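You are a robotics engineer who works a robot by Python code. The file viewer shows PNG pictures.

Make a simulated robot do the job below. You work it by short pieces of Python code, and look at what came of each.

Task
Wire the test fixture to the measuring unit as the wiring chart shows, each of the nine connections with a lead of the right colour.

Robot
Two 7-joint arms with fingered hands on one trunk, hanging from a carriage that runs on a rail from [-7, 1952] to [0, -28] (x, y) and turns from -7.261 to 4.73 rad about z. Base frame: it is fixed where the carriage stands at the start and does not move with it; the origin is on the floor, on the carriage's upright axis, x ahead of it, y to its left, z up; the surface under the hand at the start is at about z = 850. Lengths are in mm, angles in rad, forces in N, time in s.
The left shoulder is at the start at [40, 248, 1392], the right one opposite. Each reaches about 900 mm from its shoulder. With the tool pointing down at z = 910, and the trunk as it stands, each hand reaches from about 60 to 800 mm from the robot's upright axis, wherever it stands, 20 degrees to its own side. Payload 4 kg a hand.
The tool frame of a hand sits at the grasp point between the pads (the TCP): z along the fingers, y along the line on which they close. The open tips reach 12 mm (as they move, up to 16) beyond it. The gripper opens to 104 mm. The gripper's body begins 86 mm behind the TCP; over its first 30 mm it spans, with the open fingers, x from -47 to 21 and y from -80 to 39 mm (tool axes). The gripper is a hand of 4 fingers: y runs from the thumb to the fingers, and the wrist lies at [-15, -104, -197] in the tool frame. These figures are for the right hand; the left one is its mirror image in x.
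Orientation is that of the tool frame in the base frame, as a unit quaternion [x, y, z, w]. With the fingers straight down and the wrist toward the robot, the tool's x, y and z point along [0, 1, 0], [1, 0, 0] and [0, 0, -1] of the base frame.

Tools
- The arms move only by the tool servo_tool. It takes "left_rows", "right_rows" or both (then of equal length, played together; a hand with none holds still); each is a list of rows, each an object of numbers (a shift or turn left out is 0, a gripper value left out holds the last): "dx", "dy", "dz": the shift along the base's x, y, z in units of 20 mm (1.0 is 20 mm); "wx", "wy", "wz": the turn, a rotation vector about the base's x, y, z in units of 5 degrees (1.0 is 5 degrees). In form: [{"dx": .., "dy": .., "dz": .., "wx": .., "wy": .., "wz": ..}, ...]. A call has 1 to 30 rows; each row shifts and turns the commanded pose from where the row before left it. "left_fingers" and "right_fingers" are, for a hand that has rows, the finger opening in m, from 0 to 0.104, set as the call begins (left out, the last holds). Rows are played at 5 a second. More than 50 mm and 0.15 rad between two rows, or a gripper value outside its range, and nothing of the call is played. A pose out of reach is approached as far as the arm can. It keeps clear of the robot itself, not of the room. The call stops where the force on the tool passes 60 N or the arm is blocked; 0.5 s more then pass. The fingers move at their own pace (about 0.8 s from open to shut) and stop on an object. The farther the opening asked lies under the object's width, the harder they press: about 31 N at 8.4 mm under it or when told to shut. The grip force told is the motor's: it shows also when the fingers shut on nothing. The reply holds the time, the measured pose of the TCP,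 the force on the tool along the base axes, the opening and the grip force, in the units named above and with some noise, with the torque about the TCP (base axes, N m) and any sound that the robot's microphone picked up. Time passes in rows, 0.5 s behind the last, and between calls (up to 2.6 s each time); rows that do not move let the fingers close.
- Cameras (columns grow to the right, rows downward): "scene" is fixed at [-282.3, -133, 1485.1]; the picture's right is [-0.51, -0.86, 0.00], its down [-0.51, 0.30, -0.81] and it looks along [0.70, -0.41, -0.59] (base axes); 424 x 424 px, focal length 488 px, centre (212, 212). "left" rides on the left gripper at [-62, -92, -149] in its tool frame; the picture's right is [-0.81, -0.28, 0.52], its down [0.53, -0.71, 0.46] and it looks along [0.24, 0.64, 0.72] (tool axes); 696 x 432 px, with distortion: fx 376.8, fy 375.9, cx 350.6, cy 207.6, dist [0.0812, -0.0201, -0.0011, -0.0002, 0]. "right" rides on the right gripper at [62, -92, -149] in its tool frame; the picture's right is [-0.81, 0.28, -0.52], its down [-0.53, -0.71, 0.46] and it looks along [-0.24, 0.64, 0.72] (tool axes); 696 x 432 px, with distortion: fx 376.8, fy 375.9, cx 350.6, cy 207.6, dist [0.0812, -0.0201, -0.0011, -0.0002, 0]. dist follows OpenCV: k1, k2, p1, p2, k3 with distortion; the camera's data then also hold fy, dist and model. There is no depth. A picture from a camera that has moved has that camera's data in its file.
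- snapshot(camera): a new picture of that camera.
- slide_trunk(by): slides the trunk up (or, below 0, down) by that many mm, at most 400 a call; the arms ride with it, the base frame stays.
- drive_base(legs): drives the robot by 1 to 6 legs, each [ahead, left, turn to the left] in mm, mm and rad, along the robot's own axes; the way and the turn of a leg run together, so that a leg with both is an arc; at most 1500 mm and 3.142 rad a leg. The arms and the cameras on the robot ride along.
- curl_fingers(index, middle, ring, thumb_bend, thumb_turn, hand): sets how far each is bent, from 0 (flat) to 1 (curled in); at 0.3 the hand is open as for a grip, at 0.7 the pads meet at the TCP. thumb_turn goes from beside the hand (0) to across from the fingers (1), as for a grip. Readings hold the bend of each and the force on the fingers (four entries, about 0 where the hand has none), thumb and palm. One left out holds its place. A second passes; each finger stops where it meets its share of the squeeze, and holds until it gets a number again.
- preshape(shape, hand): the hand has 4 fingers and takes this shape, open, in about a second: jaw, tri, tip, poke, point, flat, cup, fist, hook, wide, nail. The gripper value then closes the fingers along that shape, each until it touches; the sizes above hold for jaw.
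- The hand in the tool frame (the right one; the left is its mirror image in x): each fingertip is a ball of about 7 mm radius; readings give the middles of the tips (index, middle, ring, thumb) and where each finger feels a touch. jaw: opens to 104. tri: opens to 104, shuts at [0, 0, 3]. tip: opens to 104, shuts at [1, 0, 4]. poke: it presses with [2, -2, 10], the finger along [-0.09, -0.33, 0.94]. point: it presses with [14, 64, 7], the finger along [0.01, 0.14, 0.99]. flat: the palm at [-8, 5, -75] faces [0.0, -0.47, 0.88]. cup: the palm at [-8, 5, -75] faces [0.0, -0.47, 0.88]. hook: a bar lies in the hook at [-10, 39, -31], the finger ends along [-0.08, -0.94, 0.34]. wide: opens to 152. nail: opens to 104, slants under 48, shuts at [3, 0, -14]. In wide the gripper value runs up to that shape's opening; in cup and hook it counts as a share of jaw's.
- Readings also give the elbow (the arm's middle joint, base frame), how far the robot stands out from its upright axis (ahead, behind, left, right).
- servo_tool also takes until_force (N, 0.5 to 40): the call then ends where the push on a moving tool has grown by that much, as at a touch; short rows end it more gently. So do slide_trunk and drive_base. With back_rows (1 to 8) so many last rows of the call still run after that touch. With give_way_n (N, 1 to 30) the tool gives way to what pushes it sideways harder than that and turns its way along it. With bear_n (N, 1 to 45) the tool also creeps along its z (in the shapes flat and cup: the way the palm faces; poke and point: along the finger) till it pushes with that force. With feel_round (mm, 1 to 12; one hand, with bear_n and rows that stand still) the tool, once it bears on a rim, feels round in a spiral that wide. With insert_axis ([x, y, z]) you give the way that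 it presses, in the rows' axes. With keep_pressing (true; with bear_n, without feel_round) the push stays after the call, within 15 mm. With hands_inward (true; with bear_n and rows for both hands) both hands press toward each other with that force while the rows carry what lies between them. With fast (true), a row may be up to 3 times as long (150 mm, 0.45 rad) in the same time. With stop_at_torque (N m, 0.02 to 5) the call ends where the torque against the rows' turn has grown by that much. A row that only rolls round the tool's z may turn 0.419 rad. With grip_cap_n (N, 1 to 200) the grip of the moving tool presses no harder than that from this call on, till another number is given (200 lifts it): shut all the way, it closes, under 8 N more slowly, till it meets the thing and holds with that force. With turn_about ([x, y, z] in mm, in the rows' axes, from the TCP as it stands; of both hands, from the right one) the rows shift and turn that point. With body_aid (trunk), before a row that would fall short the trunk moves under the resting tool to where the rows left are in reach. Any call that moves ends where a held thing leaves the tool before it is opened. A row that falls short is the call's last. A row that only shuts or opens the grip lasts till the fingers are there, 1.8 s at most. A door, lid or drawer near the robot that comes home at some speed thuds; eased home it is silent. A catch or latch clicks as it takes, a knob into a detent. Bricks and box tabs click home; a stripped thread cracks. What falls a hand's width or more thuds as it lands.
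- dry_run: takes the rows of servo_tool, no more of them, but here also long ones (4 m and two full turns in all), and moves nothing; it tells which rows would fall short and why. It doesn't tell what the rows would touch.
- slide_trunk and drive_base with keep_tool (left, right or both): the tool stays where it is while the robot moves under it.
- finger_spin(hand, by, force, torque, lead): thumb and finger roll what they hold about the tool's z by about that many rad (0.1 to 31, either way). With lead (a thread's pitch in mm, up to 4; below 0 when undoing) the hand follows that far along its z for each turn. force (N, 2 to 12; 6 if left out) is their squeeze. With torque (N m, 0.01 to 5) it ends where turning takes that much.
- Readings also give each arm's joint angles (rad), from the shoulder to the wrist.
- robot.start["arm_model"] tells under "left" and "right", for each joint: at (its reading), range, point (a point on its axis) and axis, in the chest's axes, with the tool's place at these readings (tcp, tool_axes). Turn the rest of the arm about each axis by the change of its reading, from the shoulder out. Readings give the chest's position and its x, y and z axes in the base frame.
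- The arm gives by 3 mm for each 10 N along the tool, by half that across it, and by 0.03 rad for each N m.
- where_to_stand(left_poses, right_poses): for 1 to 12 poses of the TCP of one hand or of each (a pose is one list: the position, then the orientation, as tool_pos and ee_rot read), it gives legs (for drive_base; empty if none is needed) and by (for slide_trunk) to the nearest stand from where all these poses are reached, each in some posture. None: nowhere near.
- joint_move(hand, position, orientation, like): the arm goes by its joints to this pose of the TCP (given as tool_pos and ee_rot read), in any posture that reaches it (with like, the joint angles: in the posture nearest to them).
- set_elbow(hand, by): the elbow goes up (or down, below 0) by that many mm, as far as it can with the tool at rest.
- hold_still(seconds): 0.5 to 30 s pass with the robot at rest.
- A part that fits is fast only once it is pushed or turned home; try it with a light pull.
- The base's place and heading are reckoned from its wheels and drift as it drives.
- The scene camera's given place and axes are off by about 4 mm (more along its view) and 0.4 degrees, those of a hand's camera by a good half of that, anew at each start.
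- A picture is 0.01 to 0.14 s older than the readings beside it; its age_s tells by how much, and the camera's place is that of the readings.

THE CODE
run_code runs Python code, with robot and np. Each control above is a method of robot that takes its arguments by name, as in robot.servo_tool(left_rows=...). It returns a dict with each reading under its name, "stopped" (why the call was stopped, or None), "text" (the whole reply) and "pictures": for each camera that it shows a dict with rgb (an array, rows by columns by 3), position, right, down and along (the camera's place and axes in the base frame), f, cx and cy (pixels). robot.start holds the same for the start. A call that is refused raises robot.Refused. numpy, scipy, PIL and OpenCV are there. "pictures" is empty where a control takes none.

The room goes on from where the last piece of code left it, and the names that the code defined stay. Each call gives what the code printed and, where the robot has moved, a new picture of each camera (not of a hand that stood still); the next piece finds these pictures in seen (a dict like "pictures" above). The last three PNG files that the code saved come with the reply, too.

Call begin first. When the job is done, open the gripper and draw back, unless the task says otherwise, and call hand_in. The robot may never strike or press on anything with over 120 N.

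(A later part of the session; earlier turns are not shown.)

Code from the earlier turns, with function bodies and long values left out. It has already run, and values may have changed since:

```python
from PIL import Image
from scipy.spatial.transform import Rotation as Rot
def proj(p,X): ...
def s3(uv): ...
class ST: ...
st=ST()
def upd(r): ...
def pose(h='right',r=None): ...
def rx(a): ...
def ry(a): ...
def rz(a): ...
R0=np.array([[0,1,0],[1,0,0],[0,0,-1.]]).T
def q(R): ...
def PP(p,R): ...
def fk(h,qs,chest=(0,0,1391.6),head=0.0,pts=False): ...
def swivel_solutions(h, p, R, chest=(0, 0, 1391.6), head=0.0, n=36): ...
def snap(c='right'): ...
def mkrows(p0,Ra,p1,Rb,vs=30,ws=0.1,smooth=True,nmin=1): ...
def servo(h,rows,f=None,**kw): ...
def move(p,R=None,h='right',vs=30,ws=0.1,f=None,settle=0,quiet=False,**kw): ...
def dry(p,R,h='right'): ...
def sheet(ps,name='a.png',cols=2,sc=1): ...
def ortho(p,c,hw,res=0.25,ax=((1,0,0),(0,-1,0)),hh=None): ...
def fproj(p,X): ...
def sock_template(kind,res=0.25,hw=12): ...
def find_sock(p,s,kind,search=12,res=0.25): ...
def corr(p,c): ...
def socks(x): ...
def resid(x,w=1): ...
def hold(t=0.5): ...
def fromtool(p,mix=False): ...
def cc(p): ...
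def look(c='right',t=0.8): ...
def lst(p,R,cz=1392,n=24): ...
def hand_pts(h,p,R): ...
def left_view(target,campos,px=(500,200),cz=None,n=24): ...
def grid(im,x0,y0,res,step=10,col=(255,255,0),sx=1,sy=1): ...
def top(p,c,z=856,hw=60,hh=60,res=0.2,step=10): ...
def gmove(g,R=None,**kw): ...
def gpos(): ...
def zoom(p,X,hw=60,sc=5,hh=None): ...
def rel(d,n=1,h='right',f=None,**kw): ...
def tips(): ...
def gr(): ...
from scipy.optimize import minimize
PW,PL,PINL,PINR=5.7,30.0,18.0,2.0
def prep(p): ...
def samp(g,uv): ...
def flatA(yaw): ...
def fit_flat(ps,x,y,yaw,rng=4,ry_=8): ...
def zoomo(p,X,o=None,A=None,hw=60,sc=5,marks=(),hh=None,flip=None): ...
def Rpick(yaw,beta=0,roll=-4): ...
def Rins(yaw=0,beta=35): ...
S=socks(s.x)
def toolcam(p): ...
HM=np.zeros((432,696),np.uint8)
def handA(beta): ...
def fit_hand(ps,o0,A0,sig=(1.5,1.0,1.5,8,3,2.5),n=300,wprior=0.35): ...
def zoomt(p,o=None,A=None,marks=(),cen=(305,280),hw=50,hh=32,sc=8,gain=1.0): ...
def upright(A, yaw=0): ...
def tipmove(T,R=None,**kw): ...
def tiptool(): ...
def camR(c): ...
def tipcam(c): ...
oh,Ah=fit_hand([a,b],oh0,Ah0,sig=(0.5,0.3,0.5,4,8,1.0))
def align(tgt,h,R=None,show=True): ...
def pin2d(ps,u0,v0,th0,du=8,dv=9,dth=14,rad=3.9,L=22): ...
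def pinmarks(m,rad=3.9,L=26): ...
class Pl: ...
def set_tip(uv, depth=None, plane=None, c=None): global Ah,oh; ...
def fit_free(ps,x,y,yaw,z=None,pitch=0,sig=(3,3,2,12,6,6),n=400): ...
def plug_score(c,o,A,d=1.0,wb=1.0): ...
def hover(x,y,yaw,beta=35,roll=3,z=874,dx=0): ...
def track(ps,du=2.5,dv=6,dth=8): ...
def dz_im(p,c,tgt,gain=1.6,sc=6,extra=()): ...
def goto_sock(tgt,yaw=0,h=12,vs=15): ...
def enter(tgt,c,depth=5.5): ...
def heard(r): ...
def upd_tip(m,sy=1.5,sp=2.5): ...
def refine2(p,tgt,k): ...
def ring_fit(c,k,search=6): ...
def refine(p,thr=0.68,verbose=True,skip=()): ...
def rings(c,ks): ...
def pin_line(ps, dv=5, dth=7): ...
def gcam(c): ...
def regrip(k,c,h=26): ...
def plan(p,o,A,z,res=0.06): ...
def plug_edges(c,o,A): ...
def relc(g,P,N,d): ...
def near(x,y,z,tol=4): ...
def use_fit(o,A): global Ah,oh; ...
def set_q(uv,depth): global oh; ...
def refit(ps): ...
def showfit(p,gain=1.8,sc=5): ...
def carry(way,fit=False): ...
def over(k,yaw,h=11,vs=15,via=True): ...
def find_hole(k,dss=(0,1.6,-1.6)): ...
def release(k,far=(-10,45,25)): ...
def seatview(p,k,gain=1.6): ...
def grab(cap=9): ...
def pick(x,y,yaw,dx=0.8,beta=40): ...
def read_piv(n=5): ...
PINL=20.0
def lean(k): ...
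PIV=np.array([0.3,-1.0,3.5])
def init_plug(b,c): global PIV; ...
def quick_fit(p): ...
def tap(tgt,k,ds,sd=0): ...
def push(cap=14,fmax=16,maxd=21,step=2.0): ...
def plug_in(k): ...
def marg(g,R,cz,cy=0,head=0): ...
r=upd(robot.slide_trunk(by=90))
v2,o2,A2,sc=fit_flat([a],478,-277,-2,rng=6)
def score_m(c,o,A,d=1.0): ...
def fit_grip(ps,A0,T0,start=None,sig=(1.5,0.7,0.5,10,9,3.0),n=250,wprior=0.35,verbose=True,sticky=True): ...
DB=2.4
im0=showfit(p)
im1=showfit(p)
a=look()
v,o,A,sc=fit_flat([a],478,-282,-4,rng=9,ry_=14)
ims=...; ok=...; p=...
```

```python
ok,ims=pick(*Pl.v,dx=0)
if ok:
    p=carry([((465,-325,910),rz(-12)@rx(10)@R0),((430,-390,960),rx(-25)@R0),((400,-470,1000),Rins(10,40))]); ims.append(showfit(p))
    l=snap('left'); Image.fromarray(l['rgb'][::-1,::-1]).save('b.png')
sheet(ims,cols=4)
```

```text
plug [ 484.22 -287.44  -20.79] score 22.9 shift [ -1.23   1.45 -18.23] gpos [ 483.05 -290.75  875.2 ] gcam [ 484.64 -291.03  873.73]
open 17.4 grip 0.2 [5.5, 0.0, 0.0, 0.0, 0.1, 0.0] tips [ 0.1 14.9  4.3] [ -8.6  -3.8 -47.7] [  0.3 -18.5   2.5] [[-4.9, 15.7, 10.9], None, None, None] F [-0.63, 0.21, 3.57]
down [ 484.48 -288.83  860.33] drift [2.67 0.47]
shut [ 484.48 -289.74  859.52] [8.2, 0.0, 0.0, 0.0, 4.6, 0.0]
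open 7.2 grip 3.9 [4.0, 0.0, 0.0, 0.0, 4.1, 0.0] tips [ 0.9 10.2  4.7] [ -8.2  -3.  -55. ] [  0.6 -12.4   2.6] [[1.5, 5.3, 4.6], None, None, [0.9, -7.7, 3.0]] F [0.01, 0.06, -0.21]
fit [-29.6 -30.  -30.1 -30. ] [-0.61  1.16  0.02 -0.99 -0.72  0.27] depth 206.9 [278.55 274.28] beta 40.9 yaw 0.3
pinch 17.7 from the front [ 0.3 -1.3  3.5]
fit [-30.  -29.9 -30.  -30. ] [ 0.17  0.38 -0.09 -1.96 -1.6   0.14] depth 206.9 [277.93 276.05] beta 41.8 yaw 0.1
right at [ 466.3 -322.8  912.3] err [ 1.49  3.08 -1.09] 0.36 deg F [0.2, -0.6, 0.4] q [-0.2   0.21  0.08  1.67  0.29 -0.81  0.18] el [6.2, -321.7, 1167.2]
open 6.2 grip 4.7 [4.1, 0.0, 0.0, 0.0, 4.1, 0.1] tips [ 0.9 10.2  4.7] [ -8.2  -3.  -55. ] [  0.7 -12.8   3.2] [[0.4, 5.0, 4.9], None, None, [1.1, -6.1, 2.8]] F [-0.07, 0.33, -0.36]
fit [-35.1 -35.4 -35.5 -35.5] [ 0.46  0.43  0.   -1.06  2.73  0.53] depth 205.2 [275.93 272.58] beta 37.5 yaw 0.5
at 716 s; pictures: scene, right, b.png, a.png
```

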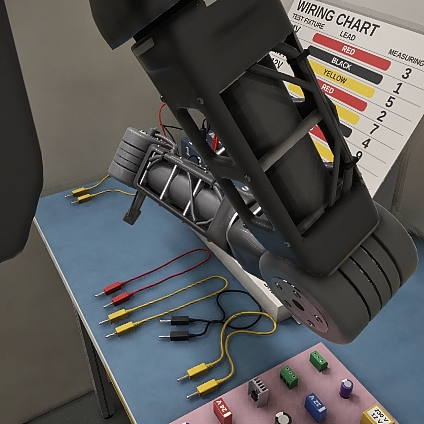

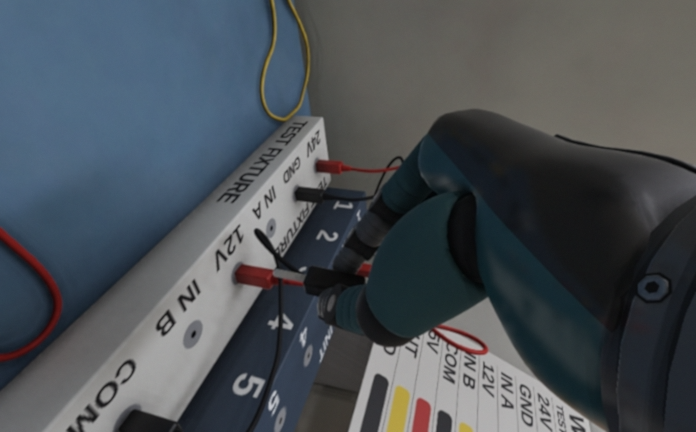

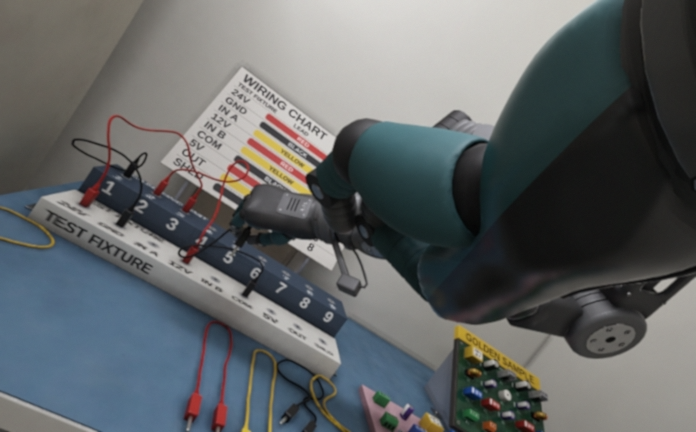

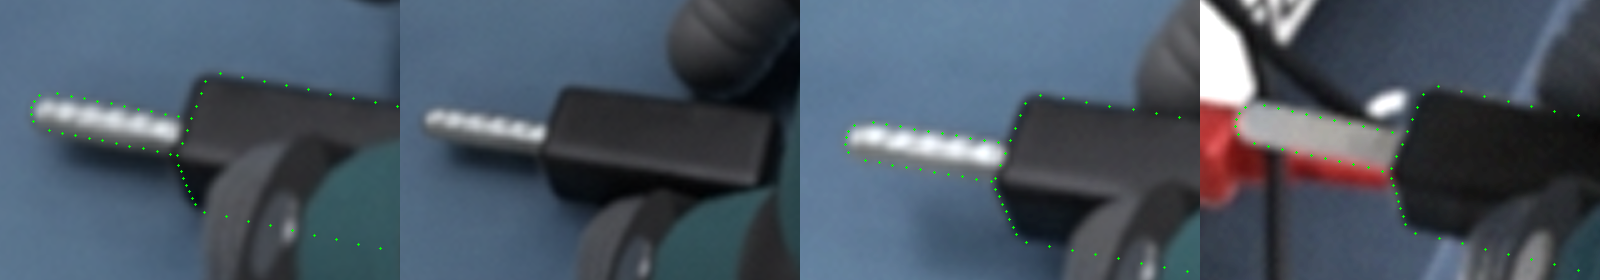

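```python
r=tipmove((405,-570,972),upright(Ah,10),vs=10,until_force=2.5,quiet=True); a=look(); gr(); refit([a])
ims=[showfit(a)]
if not r['stopped']:
    r=tipmove((440,-625,965),upright(Ah,15),vs=8,until_force=2.5,quiet=True); b=look(); gr(); refit([b]); ims.append(showfit(b))
l=snap('left'); Image.fromarray(np.hstack([a['rgb'],l['rgb'][::-1,::-1]])).save('b.png'); sheet(ims)
```

```text
open 6.2 grip 3.6 [4.1, 0.0, 0.0, 0.0, 4.1, 0.0] tips [ 0.9 10.2  4.7] [ -8.2  -3.  -55. ] [ -0.5 -13.2   2.9] [[1.2, 4.8, 5.5], None, None, [1.6, -7.0, 2.7]] F [-0.03, 0.18, -0.42]
fit [-29.6 -29.5 -29.4 -29.3] [ 0.47  0.22 -0.19  1.43  1.7   1.14] depth 205.6 [276.36 272.81] beta 38.5 yaw 1.1
open 6.2 grip 4.1 [4.1, 0.0, 0.0, 0.0, 4.1, 0.0] tips [ 0.9 10.2  4.7] [ -8.2  -3.  -55. ] [ -0.5 -13.2   2.9] [[1.5, 4.9, 4.8], None, None, [1.0, -7.0, 2.9]] F [-0.34, 0.23, 0.12]
fit [-36.  -35.8 -35.8 -35.9] [ 0.48  0.23 -0.18  1.47  1.69  1.14] depth 205.6 [276.36 272.81] beta 38.5 yaw 1.1
at 726 s; pictures: scene, right, b.png, a.png
```

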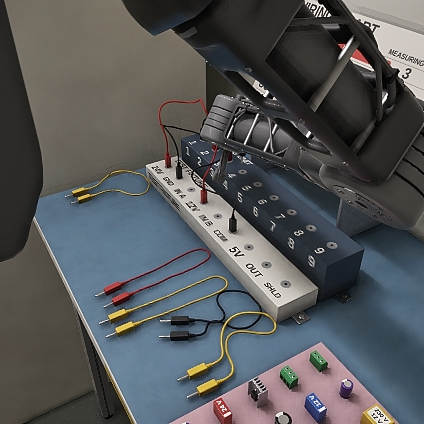

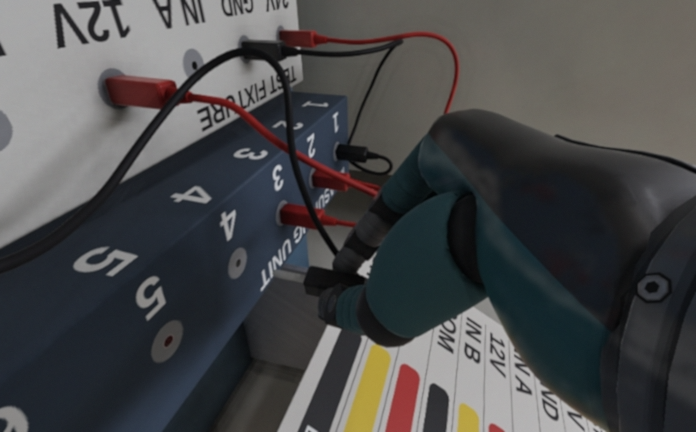

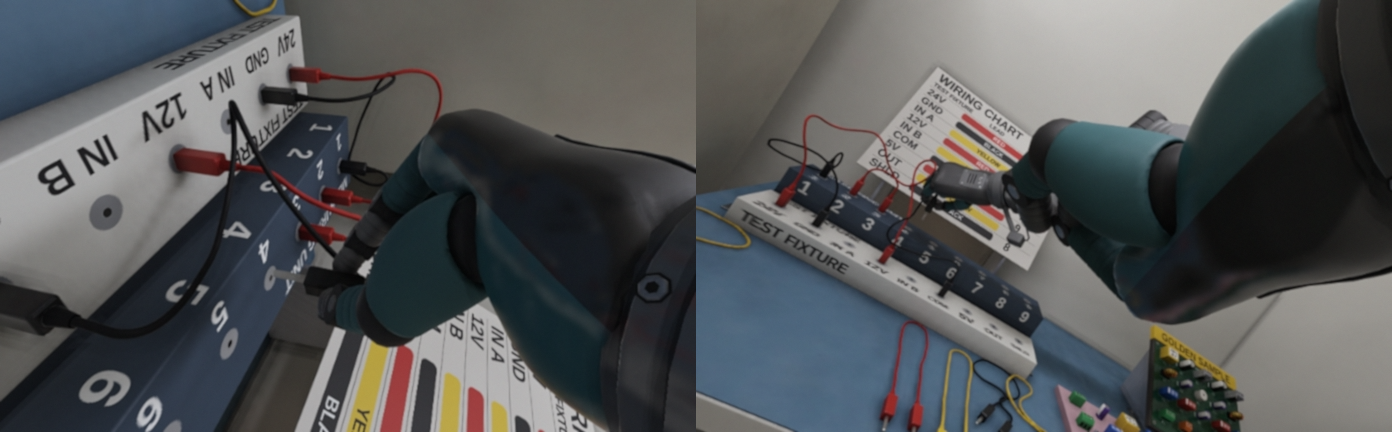

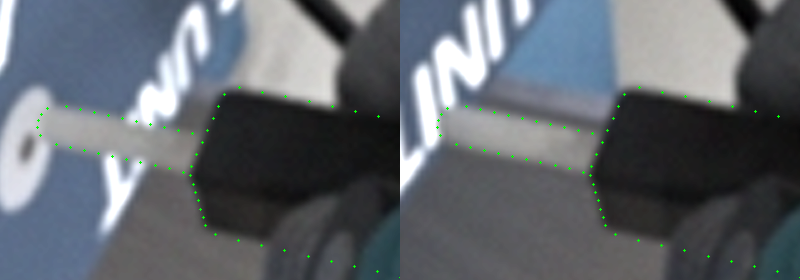

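```python
p,c=over(12,15,h=10,via=False); ims=[showfit(p)]
ok,i2=plug_in(12); ims+=i2
sheet(ims,cols=4)
```

```text
open 6.2 grip 3.6 [4.1, 0.0, 0.1, 0.0, 4.1, 0.0] tips [ 0.9 10.2  4.7] [ -8.2  -3.  -55. ] [ -0.5 -13.2   2.9] [[1.2, 5.0, 5.2], None, None, [0.5, -6.3, 2.8]] F [-0.02, 0.24, 0.0]
socks [2, 12, 13] [0.83 1.   1.  ] x [-0.25 -0.95 -0.77  1.64 -0.89  0.97] res [0.11 0.22 0.12]
fit [-32.5 -32.7 -32.7 -32.5] [0.56 0.38 0.14 2.75 3.09 0.39] depth 205.1 [275.56 272.65] beta 37.1 yaw 0.4
tip-target [0.19 1.35 9.8 ] tilt 1.5
   e along -1.0 side 1.1 z 9.9 pin [275.56 272.64  12.11] 33 [2, 12, 13]
   e along 0.4 side 0.6 z 3.9 pin [275.6  272.32  12.3 ] 33 [2, 12, 13]
STOPPED: stopped in row 10 (right hand): the force on the tool changed by as much as was asked; the commanded pose now lies on the row's line, as far along as the tool got
 tap ds 0.0 -> along 0.5 side -0.9 z -2.0 [0.23, -0.11, 0.32]
   e along -2.5 side -1.7 z 4.2 pin [275.91 274.06  11.37] 33 [2, 12, 13]
   e along 1.4 side -0.4 z 2.7 pin [276.06 274.03  11.5 ] 33 [2, 12, 13]
   e along -0.3 side 0.4 z 3.8 pin [276.06 274.06  11.51] 34 [2, 12, 13]
 tap ds 1.6 -> along 2.1 side 0.6 z -5.1 [-0.06, 0.12, 0.26]
push False 1:2.7 3:4.4 3:6.1 4:7.7 6:8.9 7:10.9 8:11.3
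open 5.2 grip 12.3 [11.5, 0.0, 0.0, 0.1, 13.7, 0.1] tips [2.9 9.  3.9] [ -7.9  -2.3 -58.7] [-5.6 -9.8  2.4] [[1.9, 4.4, 3.4], None, None, [-5.5, -6.4, 2.1]] F [-0.3, 0.97, 11.32]
at 750 s; pictures: scene, right, a.png
```

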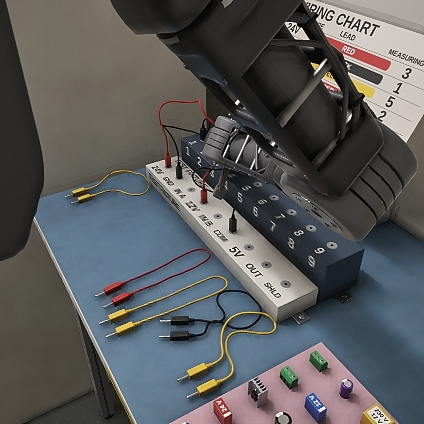

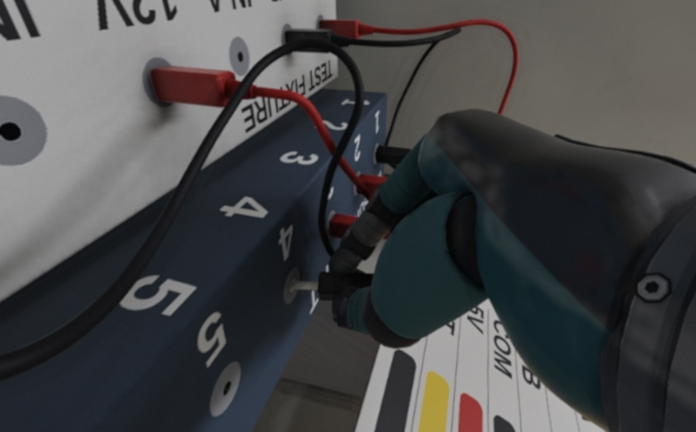

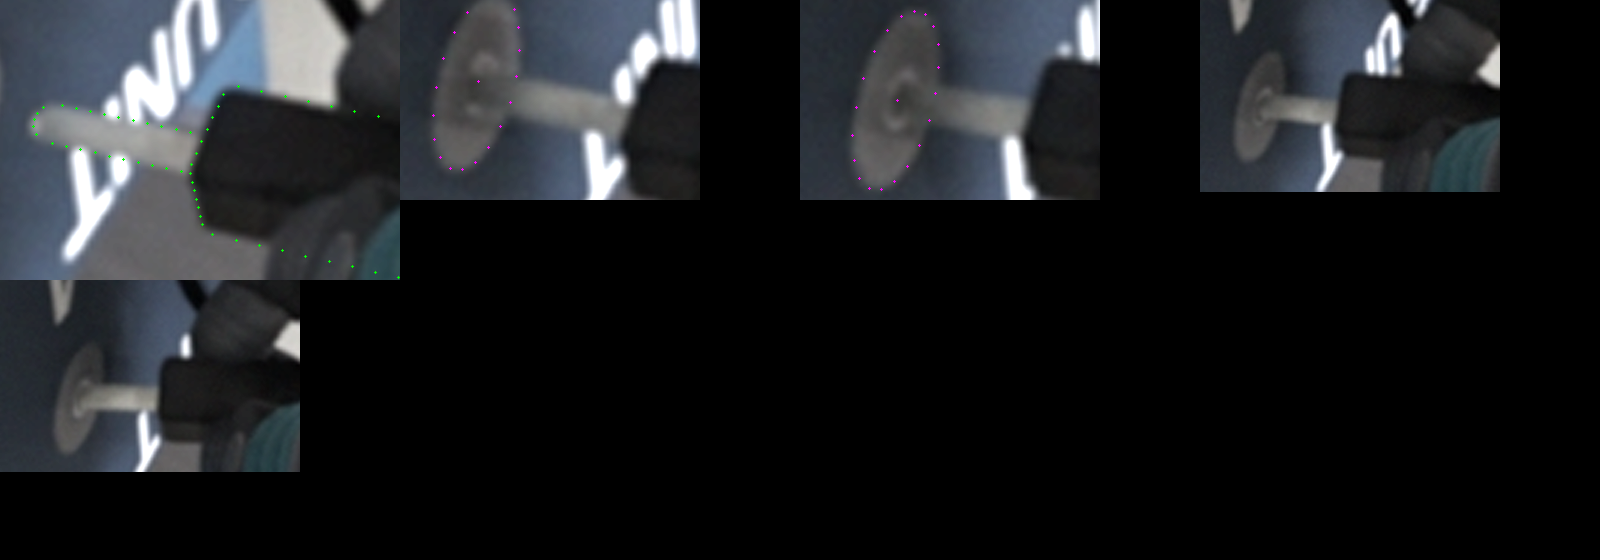

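```python
r=servo('right',[dict(dz=0.06)]*4+[{}],0.0,grip_cap_n=8); gr()
im,a_=lean(12); sheet([im],cols=1); gr()
```

```text
open 4.8 grip 8.4 [9.5, 0.1, 0.0, 0.0, 9.2, 0.0] tips [0.3 9.4 3.8] [ -7.9  -2.3 -58.7] [ -5.  -11.1   2. ] [[0.2, 4.6, 3.7], None, None, [-3.7, -6.5, 1.7]] F [1.0, 0.7, 4.0]
fit [-14.1 -19.8 -13.7 -19.4] [-6.45 -0.24  0.31 11.57 -1.19 -2.37] depth 203.3 [287.91 281.17] beta 41.4 yaw -2.4
vertical in picture 12.2 plug 7.5 top leans along -1.0 side 4.2 deg pinch along 2.0 side 4.2 z 24.1 [0.83, 0.73, 4.95]
open 4.9 grip 8.1 [9.3, 0.1, 0.1, 0.1, 9.1, 0.0] tips [0.3 9.4 3.8] [ -7.9  -2.3 -58.7] [ -5.  -11.1   2. ] [[0.9, 5.2, 4.6], None, None, [-5.0, -6.2, 1.7]] F [0.83, 0.73, 4.95]
at 752 s; pictures: scene, a.png
```

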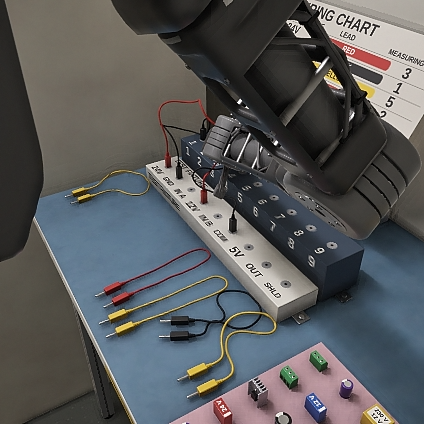

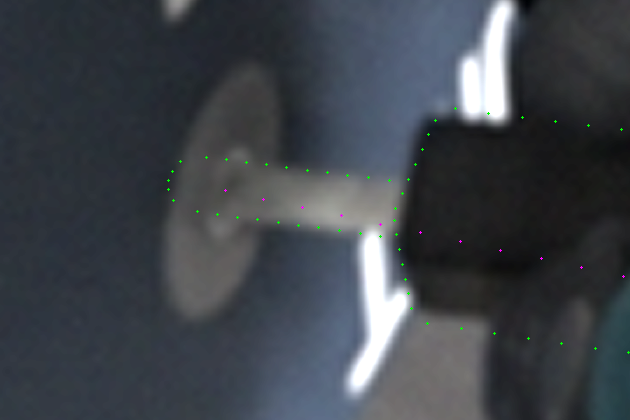

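```python
r=rel(-4*Pl.rh-2.8*Pl.lat,4); im,a_=lean(12); gr(); sheet([im],cols=1)
```

```text
fit [-15.3 -15.3  -3.9  -3.9] [-5.81  0.19  0.02  1.3  -0.28  0.06] depth 203.7 [287.52 277.47] beta 40.5 yaw 0.1
vertical in picture 12.0 plug 10.1 top leans along -1.4 side 1.7 deg pinch along -1.8 side 1.3 z 23.9 [1.25, 0.36, 3.65]
open 5.1 grip 8.0 [9.7, 0.1, 0.0, 0.0, 8.4, 0.0] tips [0.8 9.9 4.9] [ -7.9  -2.3 -58.7] [ -4.7 -12.7   3.4] [[1.4, 4.9, 5.7], None, None, [-2.9, -6.8, 1.8]] F [1.25, 0.36, 3.65]
at 754 s; pictures: scene, right, a.png
```

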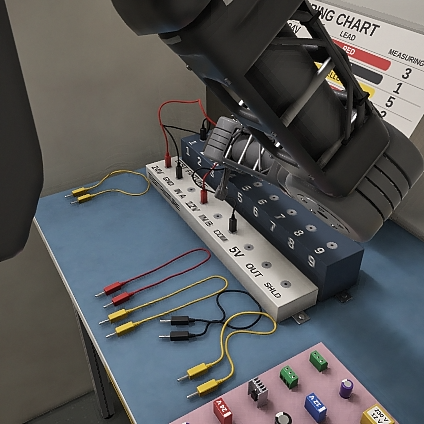

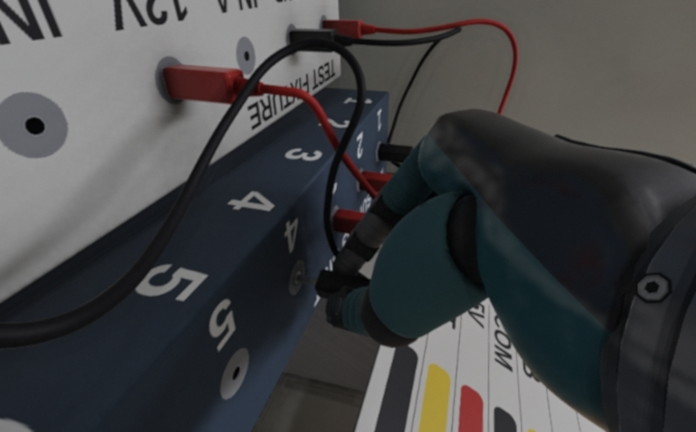

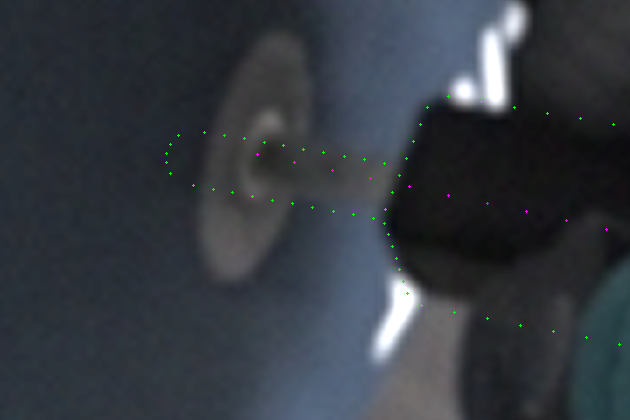

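```python
def pinch_err(k,off=3.5):
    p=snap(); c,ob=refine(p,verbose=False); pc,R=camR(c); g=pc+R@PIV; d=g-c['position']; g=g-d/np.linalg.norm(d)*DB
    back=-R[:,2]*[1,1,0]; back/=np.linalg.norm(back)
    return g-S[k]-back*off,p,len(ob)
def push(k,cap=12,fmax=15.5,zmin=12.5,step=2.0,off=3.5):
    ims=[]; F=np.array(st.r.get('right_mean force',[0,0,0])); ok=False; up=False; log=[]; jam=0; e,p,n=pinch_err(k,off); z0=e[2]
    for i in range(26):
        tr=z0-e[2]; d=np.clip(F[:2]*0.15,-0.4,0.4)
        if n>0: d=d+np.clip(-e[:2]*(0.5 if np.hypot(*e[:2])>1 else 0.2),-1.2,1.2)
        if not up and F[2]>7.8 and tr<5.5 and jam<2 and z0>28:
            jam+=1; log.append('unjam'); rel((d[0],d[1],4),3); F=np.array(hold(0.5)['right_mean force']); e,p,n=pinch_err(k,off); continue
        go=(not up) and (tr>5.5 or F[2]>7.8); kw=dict(grip_cap_n=cap) if go else {}; up=up or go
        r=servo('right',[dict(dx=d[0]/40,dy=d[1]/40,dz=-step/40)]*2+[{}]*3,0.0 if go else None,**kw); F=np.array(r.get('right_mean force',r['right_wrist_force'])); T=np.array(r['right_fingertips']); h=heard(r)
        e,p,n=pinch_err(k,off); log.append('(%.0f,%.0f,%.0f):%.1f'%(*e,F[2])+(str(h) if h else ''))
        if i%4==3: ims.append(zoomt(p,gain=1.8,cen=(315,278),sc=3))
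        if any('snap' in x for x in h): ok=True; break
        if F[2]>fmax or e[2]<zmin or abs(T[0,0]-T[3,0])>8.5 or r['stopped']: break
    if ok:
        for j in range(3):
            r=servo('right',[dict(dz=-1.5/40)]*2+[{}]*3); F=r['right_mean force']; log.append('seat %.1f'%F[2]+(str(heard(r)) if heard(r) else ''))
            if F[2]>11: break
    ims.append(zoomt(snap(),gain=1.8,cen=(315,278),sc=3)); print('push',ok,' '.join(log)); gr()
    return ok,ims
def plug_in(k):
    use_fit(*Pl.fit)
    ok,ims=find_hole(k)
    if ok:
        ok,im2=push(k); ims+=im2
    return ok,ims
ok,ims=push(12,zmin=14); sheet(ims,cols=5)
```

```text
push False (-1,0,22):2.6 (-1,0,20):2.9 (-0,0,19):6.1 (0,0,19):8.8 (1,1,18):10.9 (1,1,17):12.0 (1,1,15):12.8 (0,1,13):11.6
open 3.7 grip 11.9 [13.4, 0.0, 0.0, 0.0, 12.9, 0.2] tips [2.  9.4 3.6] [ -7.9  -2.3 -58.7] [ -5.7 -11.4   3.1] [[0.5, 5.1, 5.1], None, None, [-4.7, -6.7, 2.3]] F [0.05, 2.43, 11.62]
at 763 s; pictures: scene, right, a.png
```

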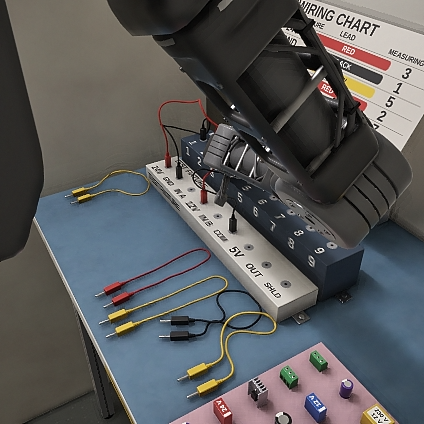

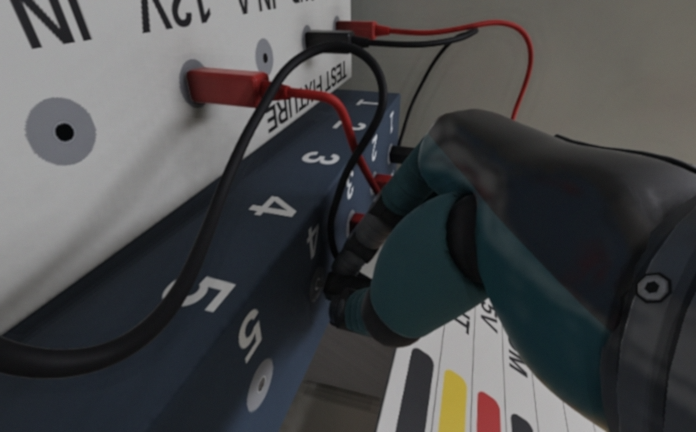

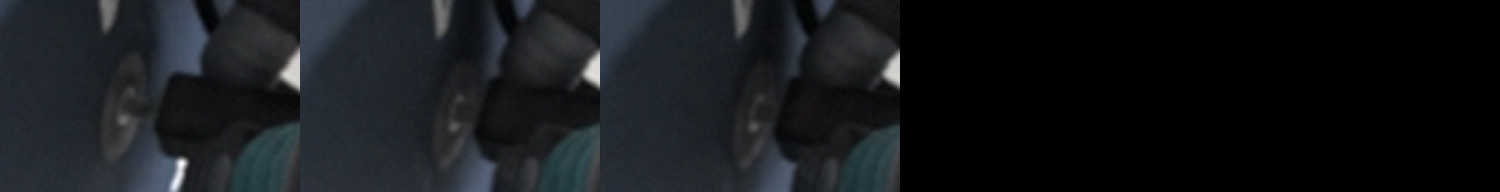

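```python
print(pose()); print(gpos()); print(PIV, st.used)
print({k:v for k,v in vars(Pl).items() if not k.startswith('__')})
```

```text
(array([ 454. , -630.3,  951.1]), array([[-0.17,  0.96,  0.2 ],
       [ 0.59,  0.26, -0.76],
       [-0.79, -0.01, -0.62]]))
[ 454.65 -632.78  948.7 ]
[ 0.3 -1.3  3.5] {0, 1, 3, 5, 9, 10, 11}
{'A0': array([[ 0.76, -0.  , -0.65],
       [ 0.  ,  1.  ,  0.  ],
       [ 0.65, -0.  ,  0.76]]), 'T0': array([25.18, -1.13, 29.35]), 'd0': 203, 'depth': np.float64(202.54502812660417), 'uv': array([283.88, 275.51]), 'v': array([ 484.22, -287.44,  -20.79]), 'd': array([ -1.23,   1.45, -18.23]), 'beta': 40, 'roll': 3, 'yaw': np.float64(-20.957882266936842), 'Rg': array([[ 0.3 ,  0.93,  0.2 ],
       [ 0.7 , -0.35,  0.62],
       [ 0.64, -0.04, -0.76]]), 'zg': np.float64(859.5222300901241), 'm': array([276.06, 274.06,  11.51]), 'iyaw': 15, 'e': array([ 1.89, -1.12, -5.1 ]), 'last': ({'position': array([ 425.4, -362.2, 1023.2]), 'right': array([0.27, 0.08, 0.96]), 'down': array([-0.36, -0.92,  0.17]), 'along': array([ 0.89, -0.39, -0.22]), 'f': 376.8, 'cx': 350.6, 'cy': 207.6, 'fy': 375.9, 'dist': array([ 0.08, -0.02, -0.  , -0.  ,  0.  ]), 'model': 'radial', 'age_s': 0.026, 'rgb': array([[[  9,   8,  10],
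        [ 11,   9,  11],
        [ 11,  11,  12],
        ...,
        [ 94,  92,  86],
        [ 94,  91,  85],
        [ 94,  90,  84]],

       [[ 11,   9,  11],
        [ 11,   9,  11],
        [ 12,  12,  13],
        ...,
        [ 94,  92,  86],
        [ 94,  91,  85],
        [ 94,  92,  85]],

       [[ 10,   8,   9],
        [ 10,   9,  10],
        [ 12,  11,  12],
        ...,
        [ 95,  92,  86],
        [ 95,  92,  86],
        [ 93,  92,  85]],

       ...,

       [[110, 112, 112],
        [114, 115, 116],
        [120, 121, 122],
        ...,
        [ 34,  37,  41],
        [ 35,  38,  42],
        [ 34,  37,  41]],

       [[118, 119, 119],
        [122, 123, 124],
        [130, 131, 132],
        ...,
        [ 35,  38,  42],
        [ 36,  38,  43],
        [ 34,  36,  41]],

       [[124, 126, 125],
        [129, 130, 130],
        [136, 136, 138],
        ...,
        [ 35,  37,  42],
        [ 35,  38,  42],
        [ 35,  37,  42]]], shape=(432, 696, 3), dtype=uint8), 'cam': 'right', 'tp': array([ 575.7, -466.7,  987.7]), 'tR': array([[-0.24,  0.91,  0.34],
       [ 0.53,  0.42, -0.74],
       [-0.82,  0.  , -0.58]]), 'id': 141, 'g': array([[[  9.4 ,   8.2 ,  10.2 ],
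        [ 10.82,   9.13,  11.02],
        [ 11.51,  11.3 ,  12.39],
        ...,
        [ 94.  ,  91.88,  85.89],
        [ 94.  ,  91.02,  85.01],
        [ 94.  ,  90.3 ,  84.2 ]],

       [[ 10.7 ,   8.81,  10.7 ],
        [ 10.98,   9.28,  11.07],
        [ 12.11,  11.82,  12.82],
        ...,
        [ 94.1 ,  91.81,  85.9 ],
        [ 94.08,  91.27,  85.18],
        [ 93.92,  91.71,  84.92]],

       [[ 10.11,   8.2 ,   9.2 ],
        [ 10.31,   9.14,  10.13],
        [ 12.02,  11.29,  12.11],
        ...,
        [ 94.71,  91.89,  85.99],
        [ 94.61,  91.92,  85.81],
        [ 93.29,  91.99,  85.1 ]],

       ...,

       [[110.92, 112.73, 112.93],
        [114.38, 115.56, 116.46],
        [120.32, 121.33, 122.32],
        ...,
        [ 34.3 ,  37.11,  41.29],
        [ 34.7 ,  37.61,  41.71],
        [ 34.  ,  36.99,  41.1 ]],

       [[118.23, 119.42, 119.42],
        [122.27, 123.29, 124.1 ],
        [129.49, 130.39, 131.48],
        ...,
        [ 35.  ,  37.81,  42.  ],
        [ 35.51,  37.79,  42.51],
        [ 34.29,  36.4 ,  41.29]],

       [[123.88, 125.68, 124.89],
        [128.49, 129.49, 129.68],
        [135.25, 135.45, 137.15],
        ...,
        [ 35.01,  37.2 ,  42.01],
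        [ 35.07,  37.79,  42.07],
        [ 34.92,  37.01,  41.92]]], shape=(432, 696, 3), dtype=float32)}, array([279.18, 269.24,  11.08]), np.float64(12.837538490071893)), 'ref': {'position': array([ 312.6, -395.2, 1018.9]), 'right': array([-0.21, -0.97, -0.14]), 'down': array([-0.71,  0.25, -0.66]), 'along': array([ 0.67, -0.04, -0.74]), 'f': 376.8, 'cx': 350.6, 'cy': 207.6, 'fy': 375.9, 'dist': array([ 0.08, -0.02, -0.  , -0.  ,  0.  ]), 'model': 'radial', 'age_s': 0.043, 'rgb': array([[[ 91,  89,  82],
        [ 91,  89,  82],
        [ 90,  89,  82],
        ...,
        [ 38,  45,  56],
        [ 37,  44,  55],
        [ 38,  45,  56]],

       [[ 90,  87,  80],
        [ 90,  88,  81],
        [ 90,  88,  81],
        ...,
        [ 39,  46,  57],
        [ 39,  46,  57],
        [ 37,  45,  56]],

       [[ 91,  87,  81],
        [ 91,  88,  82],
        [ 90,  89,  82],
        ...,
        [ 38,  46,  57],
        [ 39,  46,  57],
        [ 38,  46,  57]],

       ...,

       [[ 85, 109, 134],
        [ 85, 109, 134],
        [ 84, 109, 134],
        ...,
        [ 83,  82,  87],
        [ 82,  82,  87],
        [ 82,  82,  87]],

       [[ 85, 109, 135],
        [ 84, 108, 134],
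        [ 85, 109, 135],
        ...,
        [ 81,  82,  86],
        [ 81,  82,  86],
        [ 82,  83,  86]],

       [[ 85, 110, 136],
        [ 83, 108, 134],
        [ 85, 109, 135],
        ...,
        [ 80,  82,  86],
        [ 81,  82,  86],
        [ 81,  82,  85]]], shape=(432, 696, 3), dtype=uint8), 'cam': 'right', 'tp': array([ 408.8, -391.8,  863.3]), 'tR': array([[ 0.39,  0.88,  0.27],
       [ 0.66, -0.47,  0.59],
       [ 0.64, -0.05, -0.76]]), 'id': 198, 'g': array([[[ 90.89,  88.8 ,  81.8 ],
        [ 90.8 ,  88.88,  81.88],
        [ 90.29,  89.  ,  82.  ],
        ...,
        [ 38.11,  45.11,  56.  ],
        [ 37.38,  44.39,  55.39],
        [ 37.82,  44.92,  55.92]],

       [[ 90.21,  87.31,  80.42],
        [ 90.19,  88.02,  81.12],
        [ 90.06,  88.31,  81.32],
        ...,
        [ 38.81,  45.9 ,  56.81],
        [ 38.62,  45.73,  56.73],
        [ 37.38,  45.18,  56.18]],

       [[ 90.89,  87.2 ,  81.  ],
        [ 90.81,  87.99,  81.79],
        [ 90.26,  88.79,  81.98],
        ...,
        [ 38.3 ,  46.09,  57.09],
        [ 38.8 ,  46.07,  57.07],
        [ 38.11,  45.92,  56.92]],

       ...,

       [[ 84.99, 108.89, 134.  ],
        [ 84.82, 108.9 , 134.  ],
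        [ 84.17, 108.88, 133.9 ],
        ...,
        [ 82.7 ,  82.11,  86.89],
        [ 82.1 ,  82.11,  86.89],
        [ 82.  ,  82.11,  86.8 ]],

       [[ 84.89, 109.  , 134.89],
        [ 84.2 , 108.31, 134.2 ],
        [ 84.7 , 108.8 , 134.69],
        ...,
        [ 81.1 ,  82.  ,  86.08],
        [ 81.19,  82.08,  86.1 ],
        [ 81.81,  82.7 ,  86.01]],

       [[ 84.8 , 109.69, 135.69],
        [ 83.51, 108.31, 134.31],
        [ 84.69, 108.79, 134.79],
        ...,
        [ 80.2 ,  82.  ,  85.91],
        [ 80.92,  82.01,  85.9 ],
        [ 81.1 ,  82.1 ,  85.2 ]]], shape=(432, 696, 3), dtype=float32)}, 'x': array([0.37, 0.54, 0.27, 0.28, 0.34, 0.13]), 'fit': (array([12.02, -1.04, 17.46]), array([[ 0.79, -0.03, -0.61],
       [-0.  ,  1.  , -0.05],
       [ 0.61,  0.04,  0.79]])), 'rh': array([ 0.71, -0.71,  0.  ]), 'lat': array([0.71, 0.71, 0.  ])}
at 763 s; pictures: none, as the robot has not moved
```

```python
r=rel((0,0,5),2); gr()
r=servo('right',[{}]*3,0.026,grip_cap_n=5); gr()
r=rel((0,0,8),2,until_force=4)
R=pose()[1]
r=rel(-R[:,2]*20,3,until_force=4)
PIV=np.array([0.3,-1.0,3.5])
p=look(); c,ob=refine(p); print(gcam(c)-S[12])
sheet([seatview(p,12),p['rgb']],2)
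```

```text
open 3.7 grip 11.9 [13.4, 0.0, 0.1, 0.0, 12.5, 0.0] tips [2.  9.4 3.6] [ -7.9  -2.3 -58.7] [ -5.6 -11.8   2.2] [[0.8, 4.6, 5.4], None, None, [-4.4, -7.3, 1.6]] F [0.5, 0.9, 5.6]
open 28.7 grip 0.0 [0.0, 0.0, 0.0, 0.0, 0.1, 0.1] tips [-0.6 20.8  4.4] [ -8.9  -4.  -47.6] [  0.3 -20.6   2.6] None F [-0.22, -0.15, 0.97]
socks [2, 4, 12, 13] [0.86 1.   1.   1.  ] x [ 0.5  -1.51 -0.82 -0.09  3.36  0.18] res [0.41 0.46 0.1  0.36]
[-5.64 17.88 31.61]
Traceback (most recent call last):
  File "code106", line 8, in <module>
    sheet([seatview(p,12),p['rgb']],2)
    ~~~~~^^^^^^^^^^^^^^^^^^^^^^^^^^^^^
  File "code7", line 38, in sheet
    im.save(name)
    ~~~~~~~^^^^^^
ValueError: unknown file extension:
at 769 s; pictures: scene, right
```

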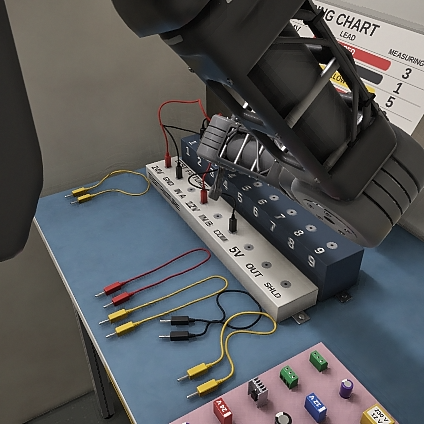

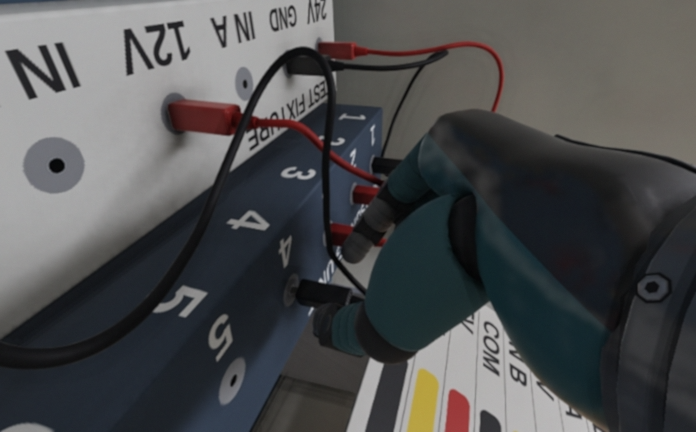

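```python
u=fproj(c,S[12]+[0,0,15])[0]
im=zoomt(p,gain=2.2,cen=u,hw=50,hh=32,sc=9,marks=np.r_[rings(c,[12]),fproj(c,[S[12]+[0,0,z] for z in range(0,46,5)])])
sheet([im],cols=1)
```

```text
at 769 s; pictures: a.png
```

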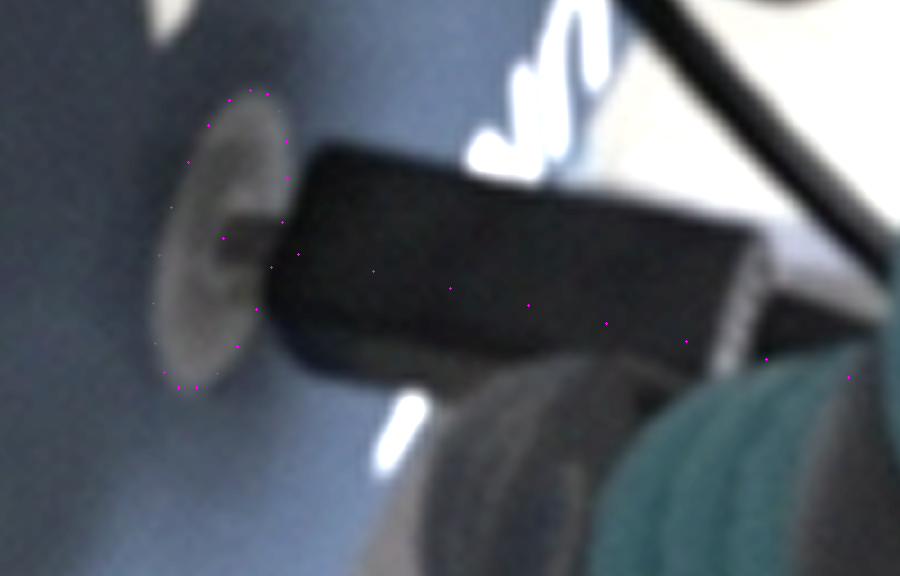

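```python
a,b=regrip(12,c,h=26)
sheet([zoomt(a,gain=2,cen=(315,278),sc=6),zoomt(b,gain=2,cen=(315,278),sc=6)])
print(pinch_err(12,0)[0])
```

```text
regrip off [-3.61 12.    2.39] [2, 4, 12, 13]
 regrip off [ 0.1  -0.45  0.17] [0.07, 0.27, 0.3]
open 7.0 grip 8.0 [7.3, 0.0, 0.1, 0.1, 8.5, 0.0] tips [1.7 8.6 4.1] [ -8.5  -3.7 -55.2] [ -0.2 -12.8   3.4] [[1.3, 5.5, 4.6], None, None, [0.5, -6.4, 1.9]] F [0.29, 0.24, 0.22]
[-1.18  1.25 26.84]
at 775 s; pictures: scene, right, a.png
```

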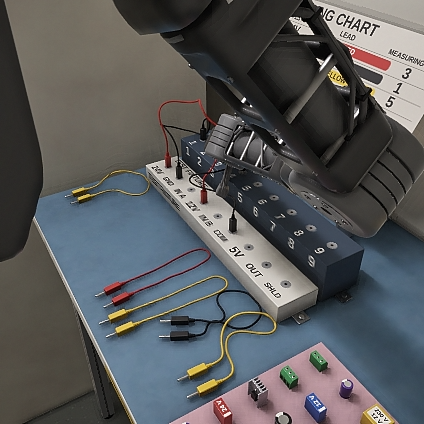

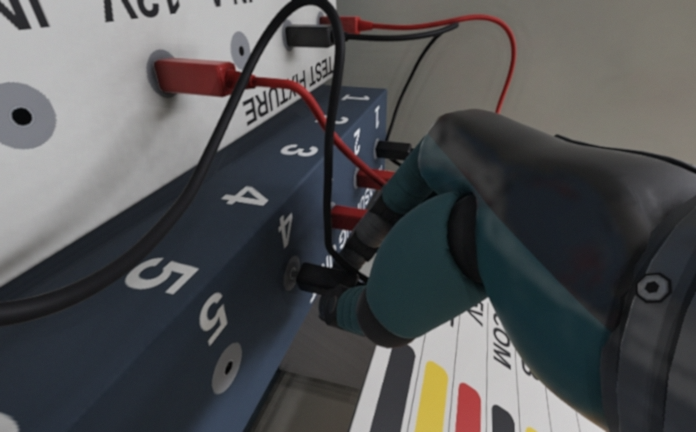

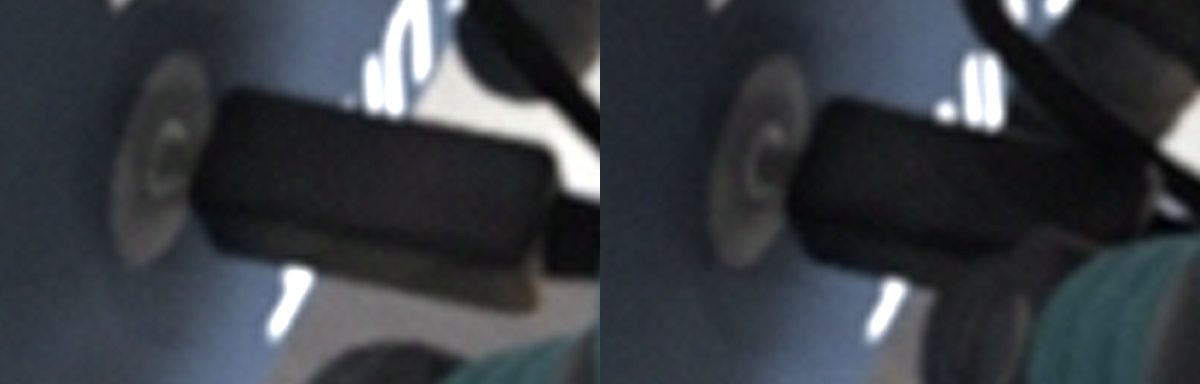

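```python
r=servo('right',[{}]*4,0.0,grip_cap_n=13); gr()
ok,ims=push(12,cap=14,off=0)
sheet(ims,cols=3)
```

```text
open 4.2 grip 13.1 [14.4, 0.0, 0.0, 0.0, 12.6, 0.1] tips [10.2  8.6  5.6] [ -9.1  -1.6 -57.7] [  1.3 -11.3   2.7] [[9.8, 3.2, 4.4], None, None, [1.1, -8.1, 2.0]] F [1.39, 0.21, 1.37]
push False (1,1,28):5.6
open 4.2 grip 13.1 [14.8, 0.1, 0.1, 0.0, 13.0, 0.1] tips [10.2  8.6  5.6] [ -9.1  -1.6 -57.7] [  0.4 -12.6   2.9] [[8.7, 4.4, 5.3], None, None, [0.4, -8.3, 2.4]] F [1.93, 1.1, 5.62]
at 777 s; pictures: scene, a.png
```

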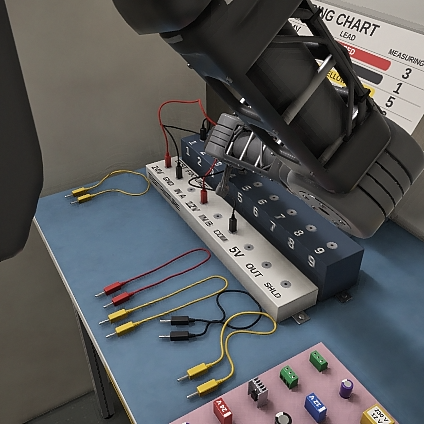

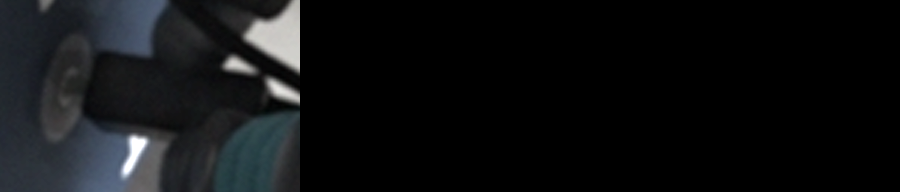

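```python
def push2(k,fmax=16,n=10,step=2.0,zmin=13):
    ims=[];ok=False;log=[]
    F=np.array(st.r.get('right_mean force',[0,0,0]))
    for i in range(n):
        d=np.clip(F[:2]*0.15,-0.4,0.4)
        r=servo('right',[dict(dx=d[0]/40,dy=d[1]/40,dz=-step/40)]*2+[{}]*3); F=np.array(r.get('right_mean force',r['right_wrist_force'])); T=np.array(r['right_fingertips']); h=heard(r)
        e,p,nn=pinch_err(k,0); log.append('(%.0f,%.0f,%.0f):%.1f[%.0f]'%(*e,F[2],T[0,0]-T[3,0])+(str(h) if h else ''))
        if i%2==1: ims.append(zoomt(p,gain=1.8,cen=(315,278),sc=4))
        if any('snap' in x for x in h): ok=True; break
        if F[2]>fmax or e[2]<zmin or r['right_finger forces'][0]<4 or r['stopped']: break
    if ok:
        for j in range(3):
            r=servo('right',[dict(dz=-1.5/40)]*2+[{}]*3); F=r['right_mean force']; log.append('seat %.1f'%F[2]+(str(heard(r)) if heard(r) else ''))
            if F[2]>11: break
    ims.append(zoomt(snap(),gain=1.8,cen=(315,278),sc=4)); print('push2',ok,' '.join(log)); gr()
    return ok,ims
ok,ims=push2(12); sheet(ims,cols=3)
```

```text
push2 False (1,1,27):7.2[10] (1,2,25):8.9[11] (2,2,24):10.3[11] (2,2,23):11.8[15] (2,2,22):12.8[16] (2,2,20):14.0[16] (2,3,19):14.2[18] (2,3,16):15.1[18] (2,3,16):17.6[18]
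open 4.4 grip 13.2 [18.5, 0.0, 0.0, 0.0, 16.2, 0.0] tips [9.3 3.6 3.3] [ -9.1  -1.6 -57.7] [ -8.4 -12.5   3.7] [[9.1, 0.8, 4.7], None, None, [-6.0, -8.4, -1.4]] F [-0.17, 1.9, 17.59]
at 787 s; pictures: scene, right, a.png
```

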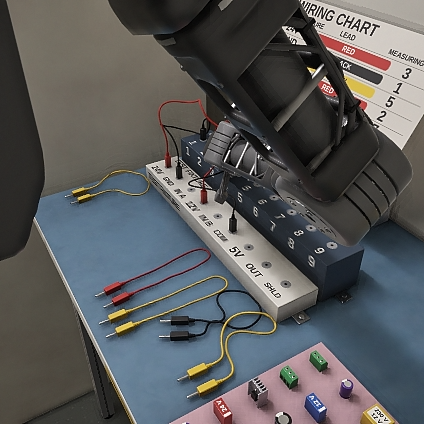

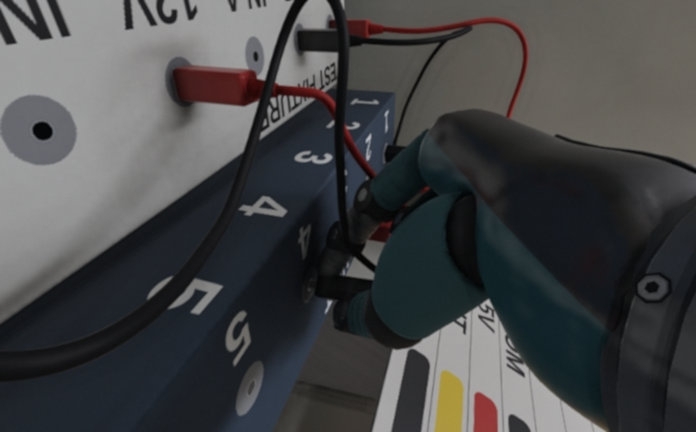

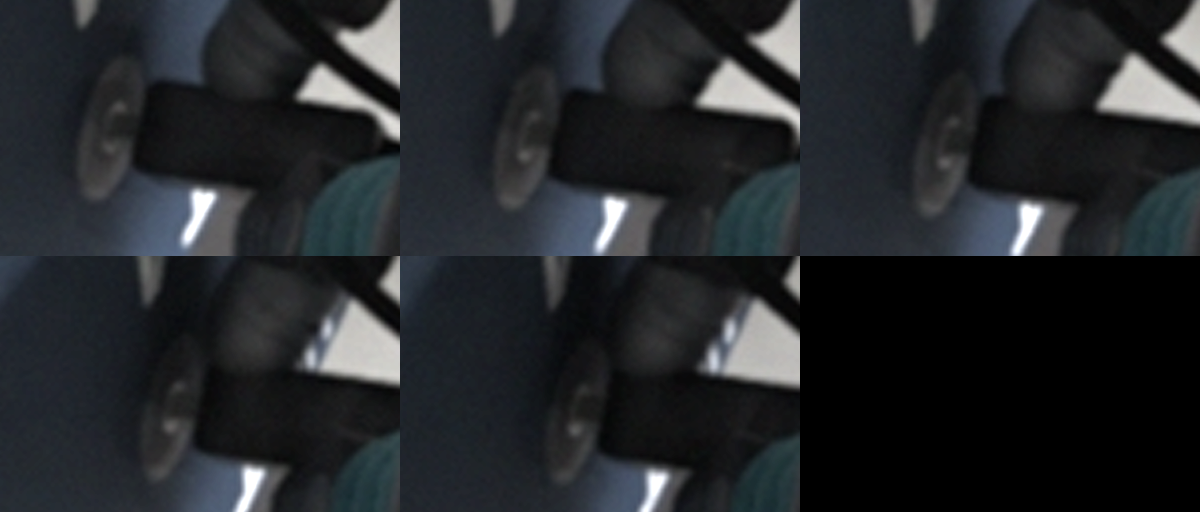

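```python
r=rel((0,0,8),3); gr()
r=servo('right',[{}]*3,0.026,grip_cap_n=5); gr()
r=rel((0,0,12),2,until_force=4)
R=pose()[1]
r=rel(-R[:,2]*15,3,until_force=4)
p=look(); c,ob=refine(p); print(gcam(c)-S[12])
u=fproj(c,S[12]+[0,0,20])[0]
im=zoomt(p,gain=2.2,cen=u,hw=55,hh=35,sc=9,marks=np.r_[rings(c,[12]),fproj(c,[S[12]+[0,0,z] for z in range(0,56,5)])])
sheet([im],cols=1)
print(PINL)
```

```text
open 3.8 grip 13.2 [15.2, 0.1, 0.0, 0.1, 13.5, 0.0] tips [10.8  4.9  4.3] [ -9.1  -1.6 -57.7] [ -6.5 -13.4   3.1] [[8.6, 1.6, 4.8], None, None, [-5.5, -8.9, -1.3]] F [2.9, -0.4, 5.6]
open 27.2 grip 0.0 [0.1, 0.0, 0.1, 0.0, 0.0, 0.0] tips [ 0.1 20.   3.6] [ -8.3  -4.4 -46.9] [ -0.3 -20.3   3.6] None F [-0.07, 0.05, 0.21]
socks [2, 4, 12, 13] [0.84 1.   1.   1.  ] x [ 0.57 -1.46 -1.2   2.34 -1.04 -0.53] res [0.4  0.18 0.56 0.16]
[-2.89 13.06 34.81]
20.0
at 793 s; pictures: scene, right, a.png
```

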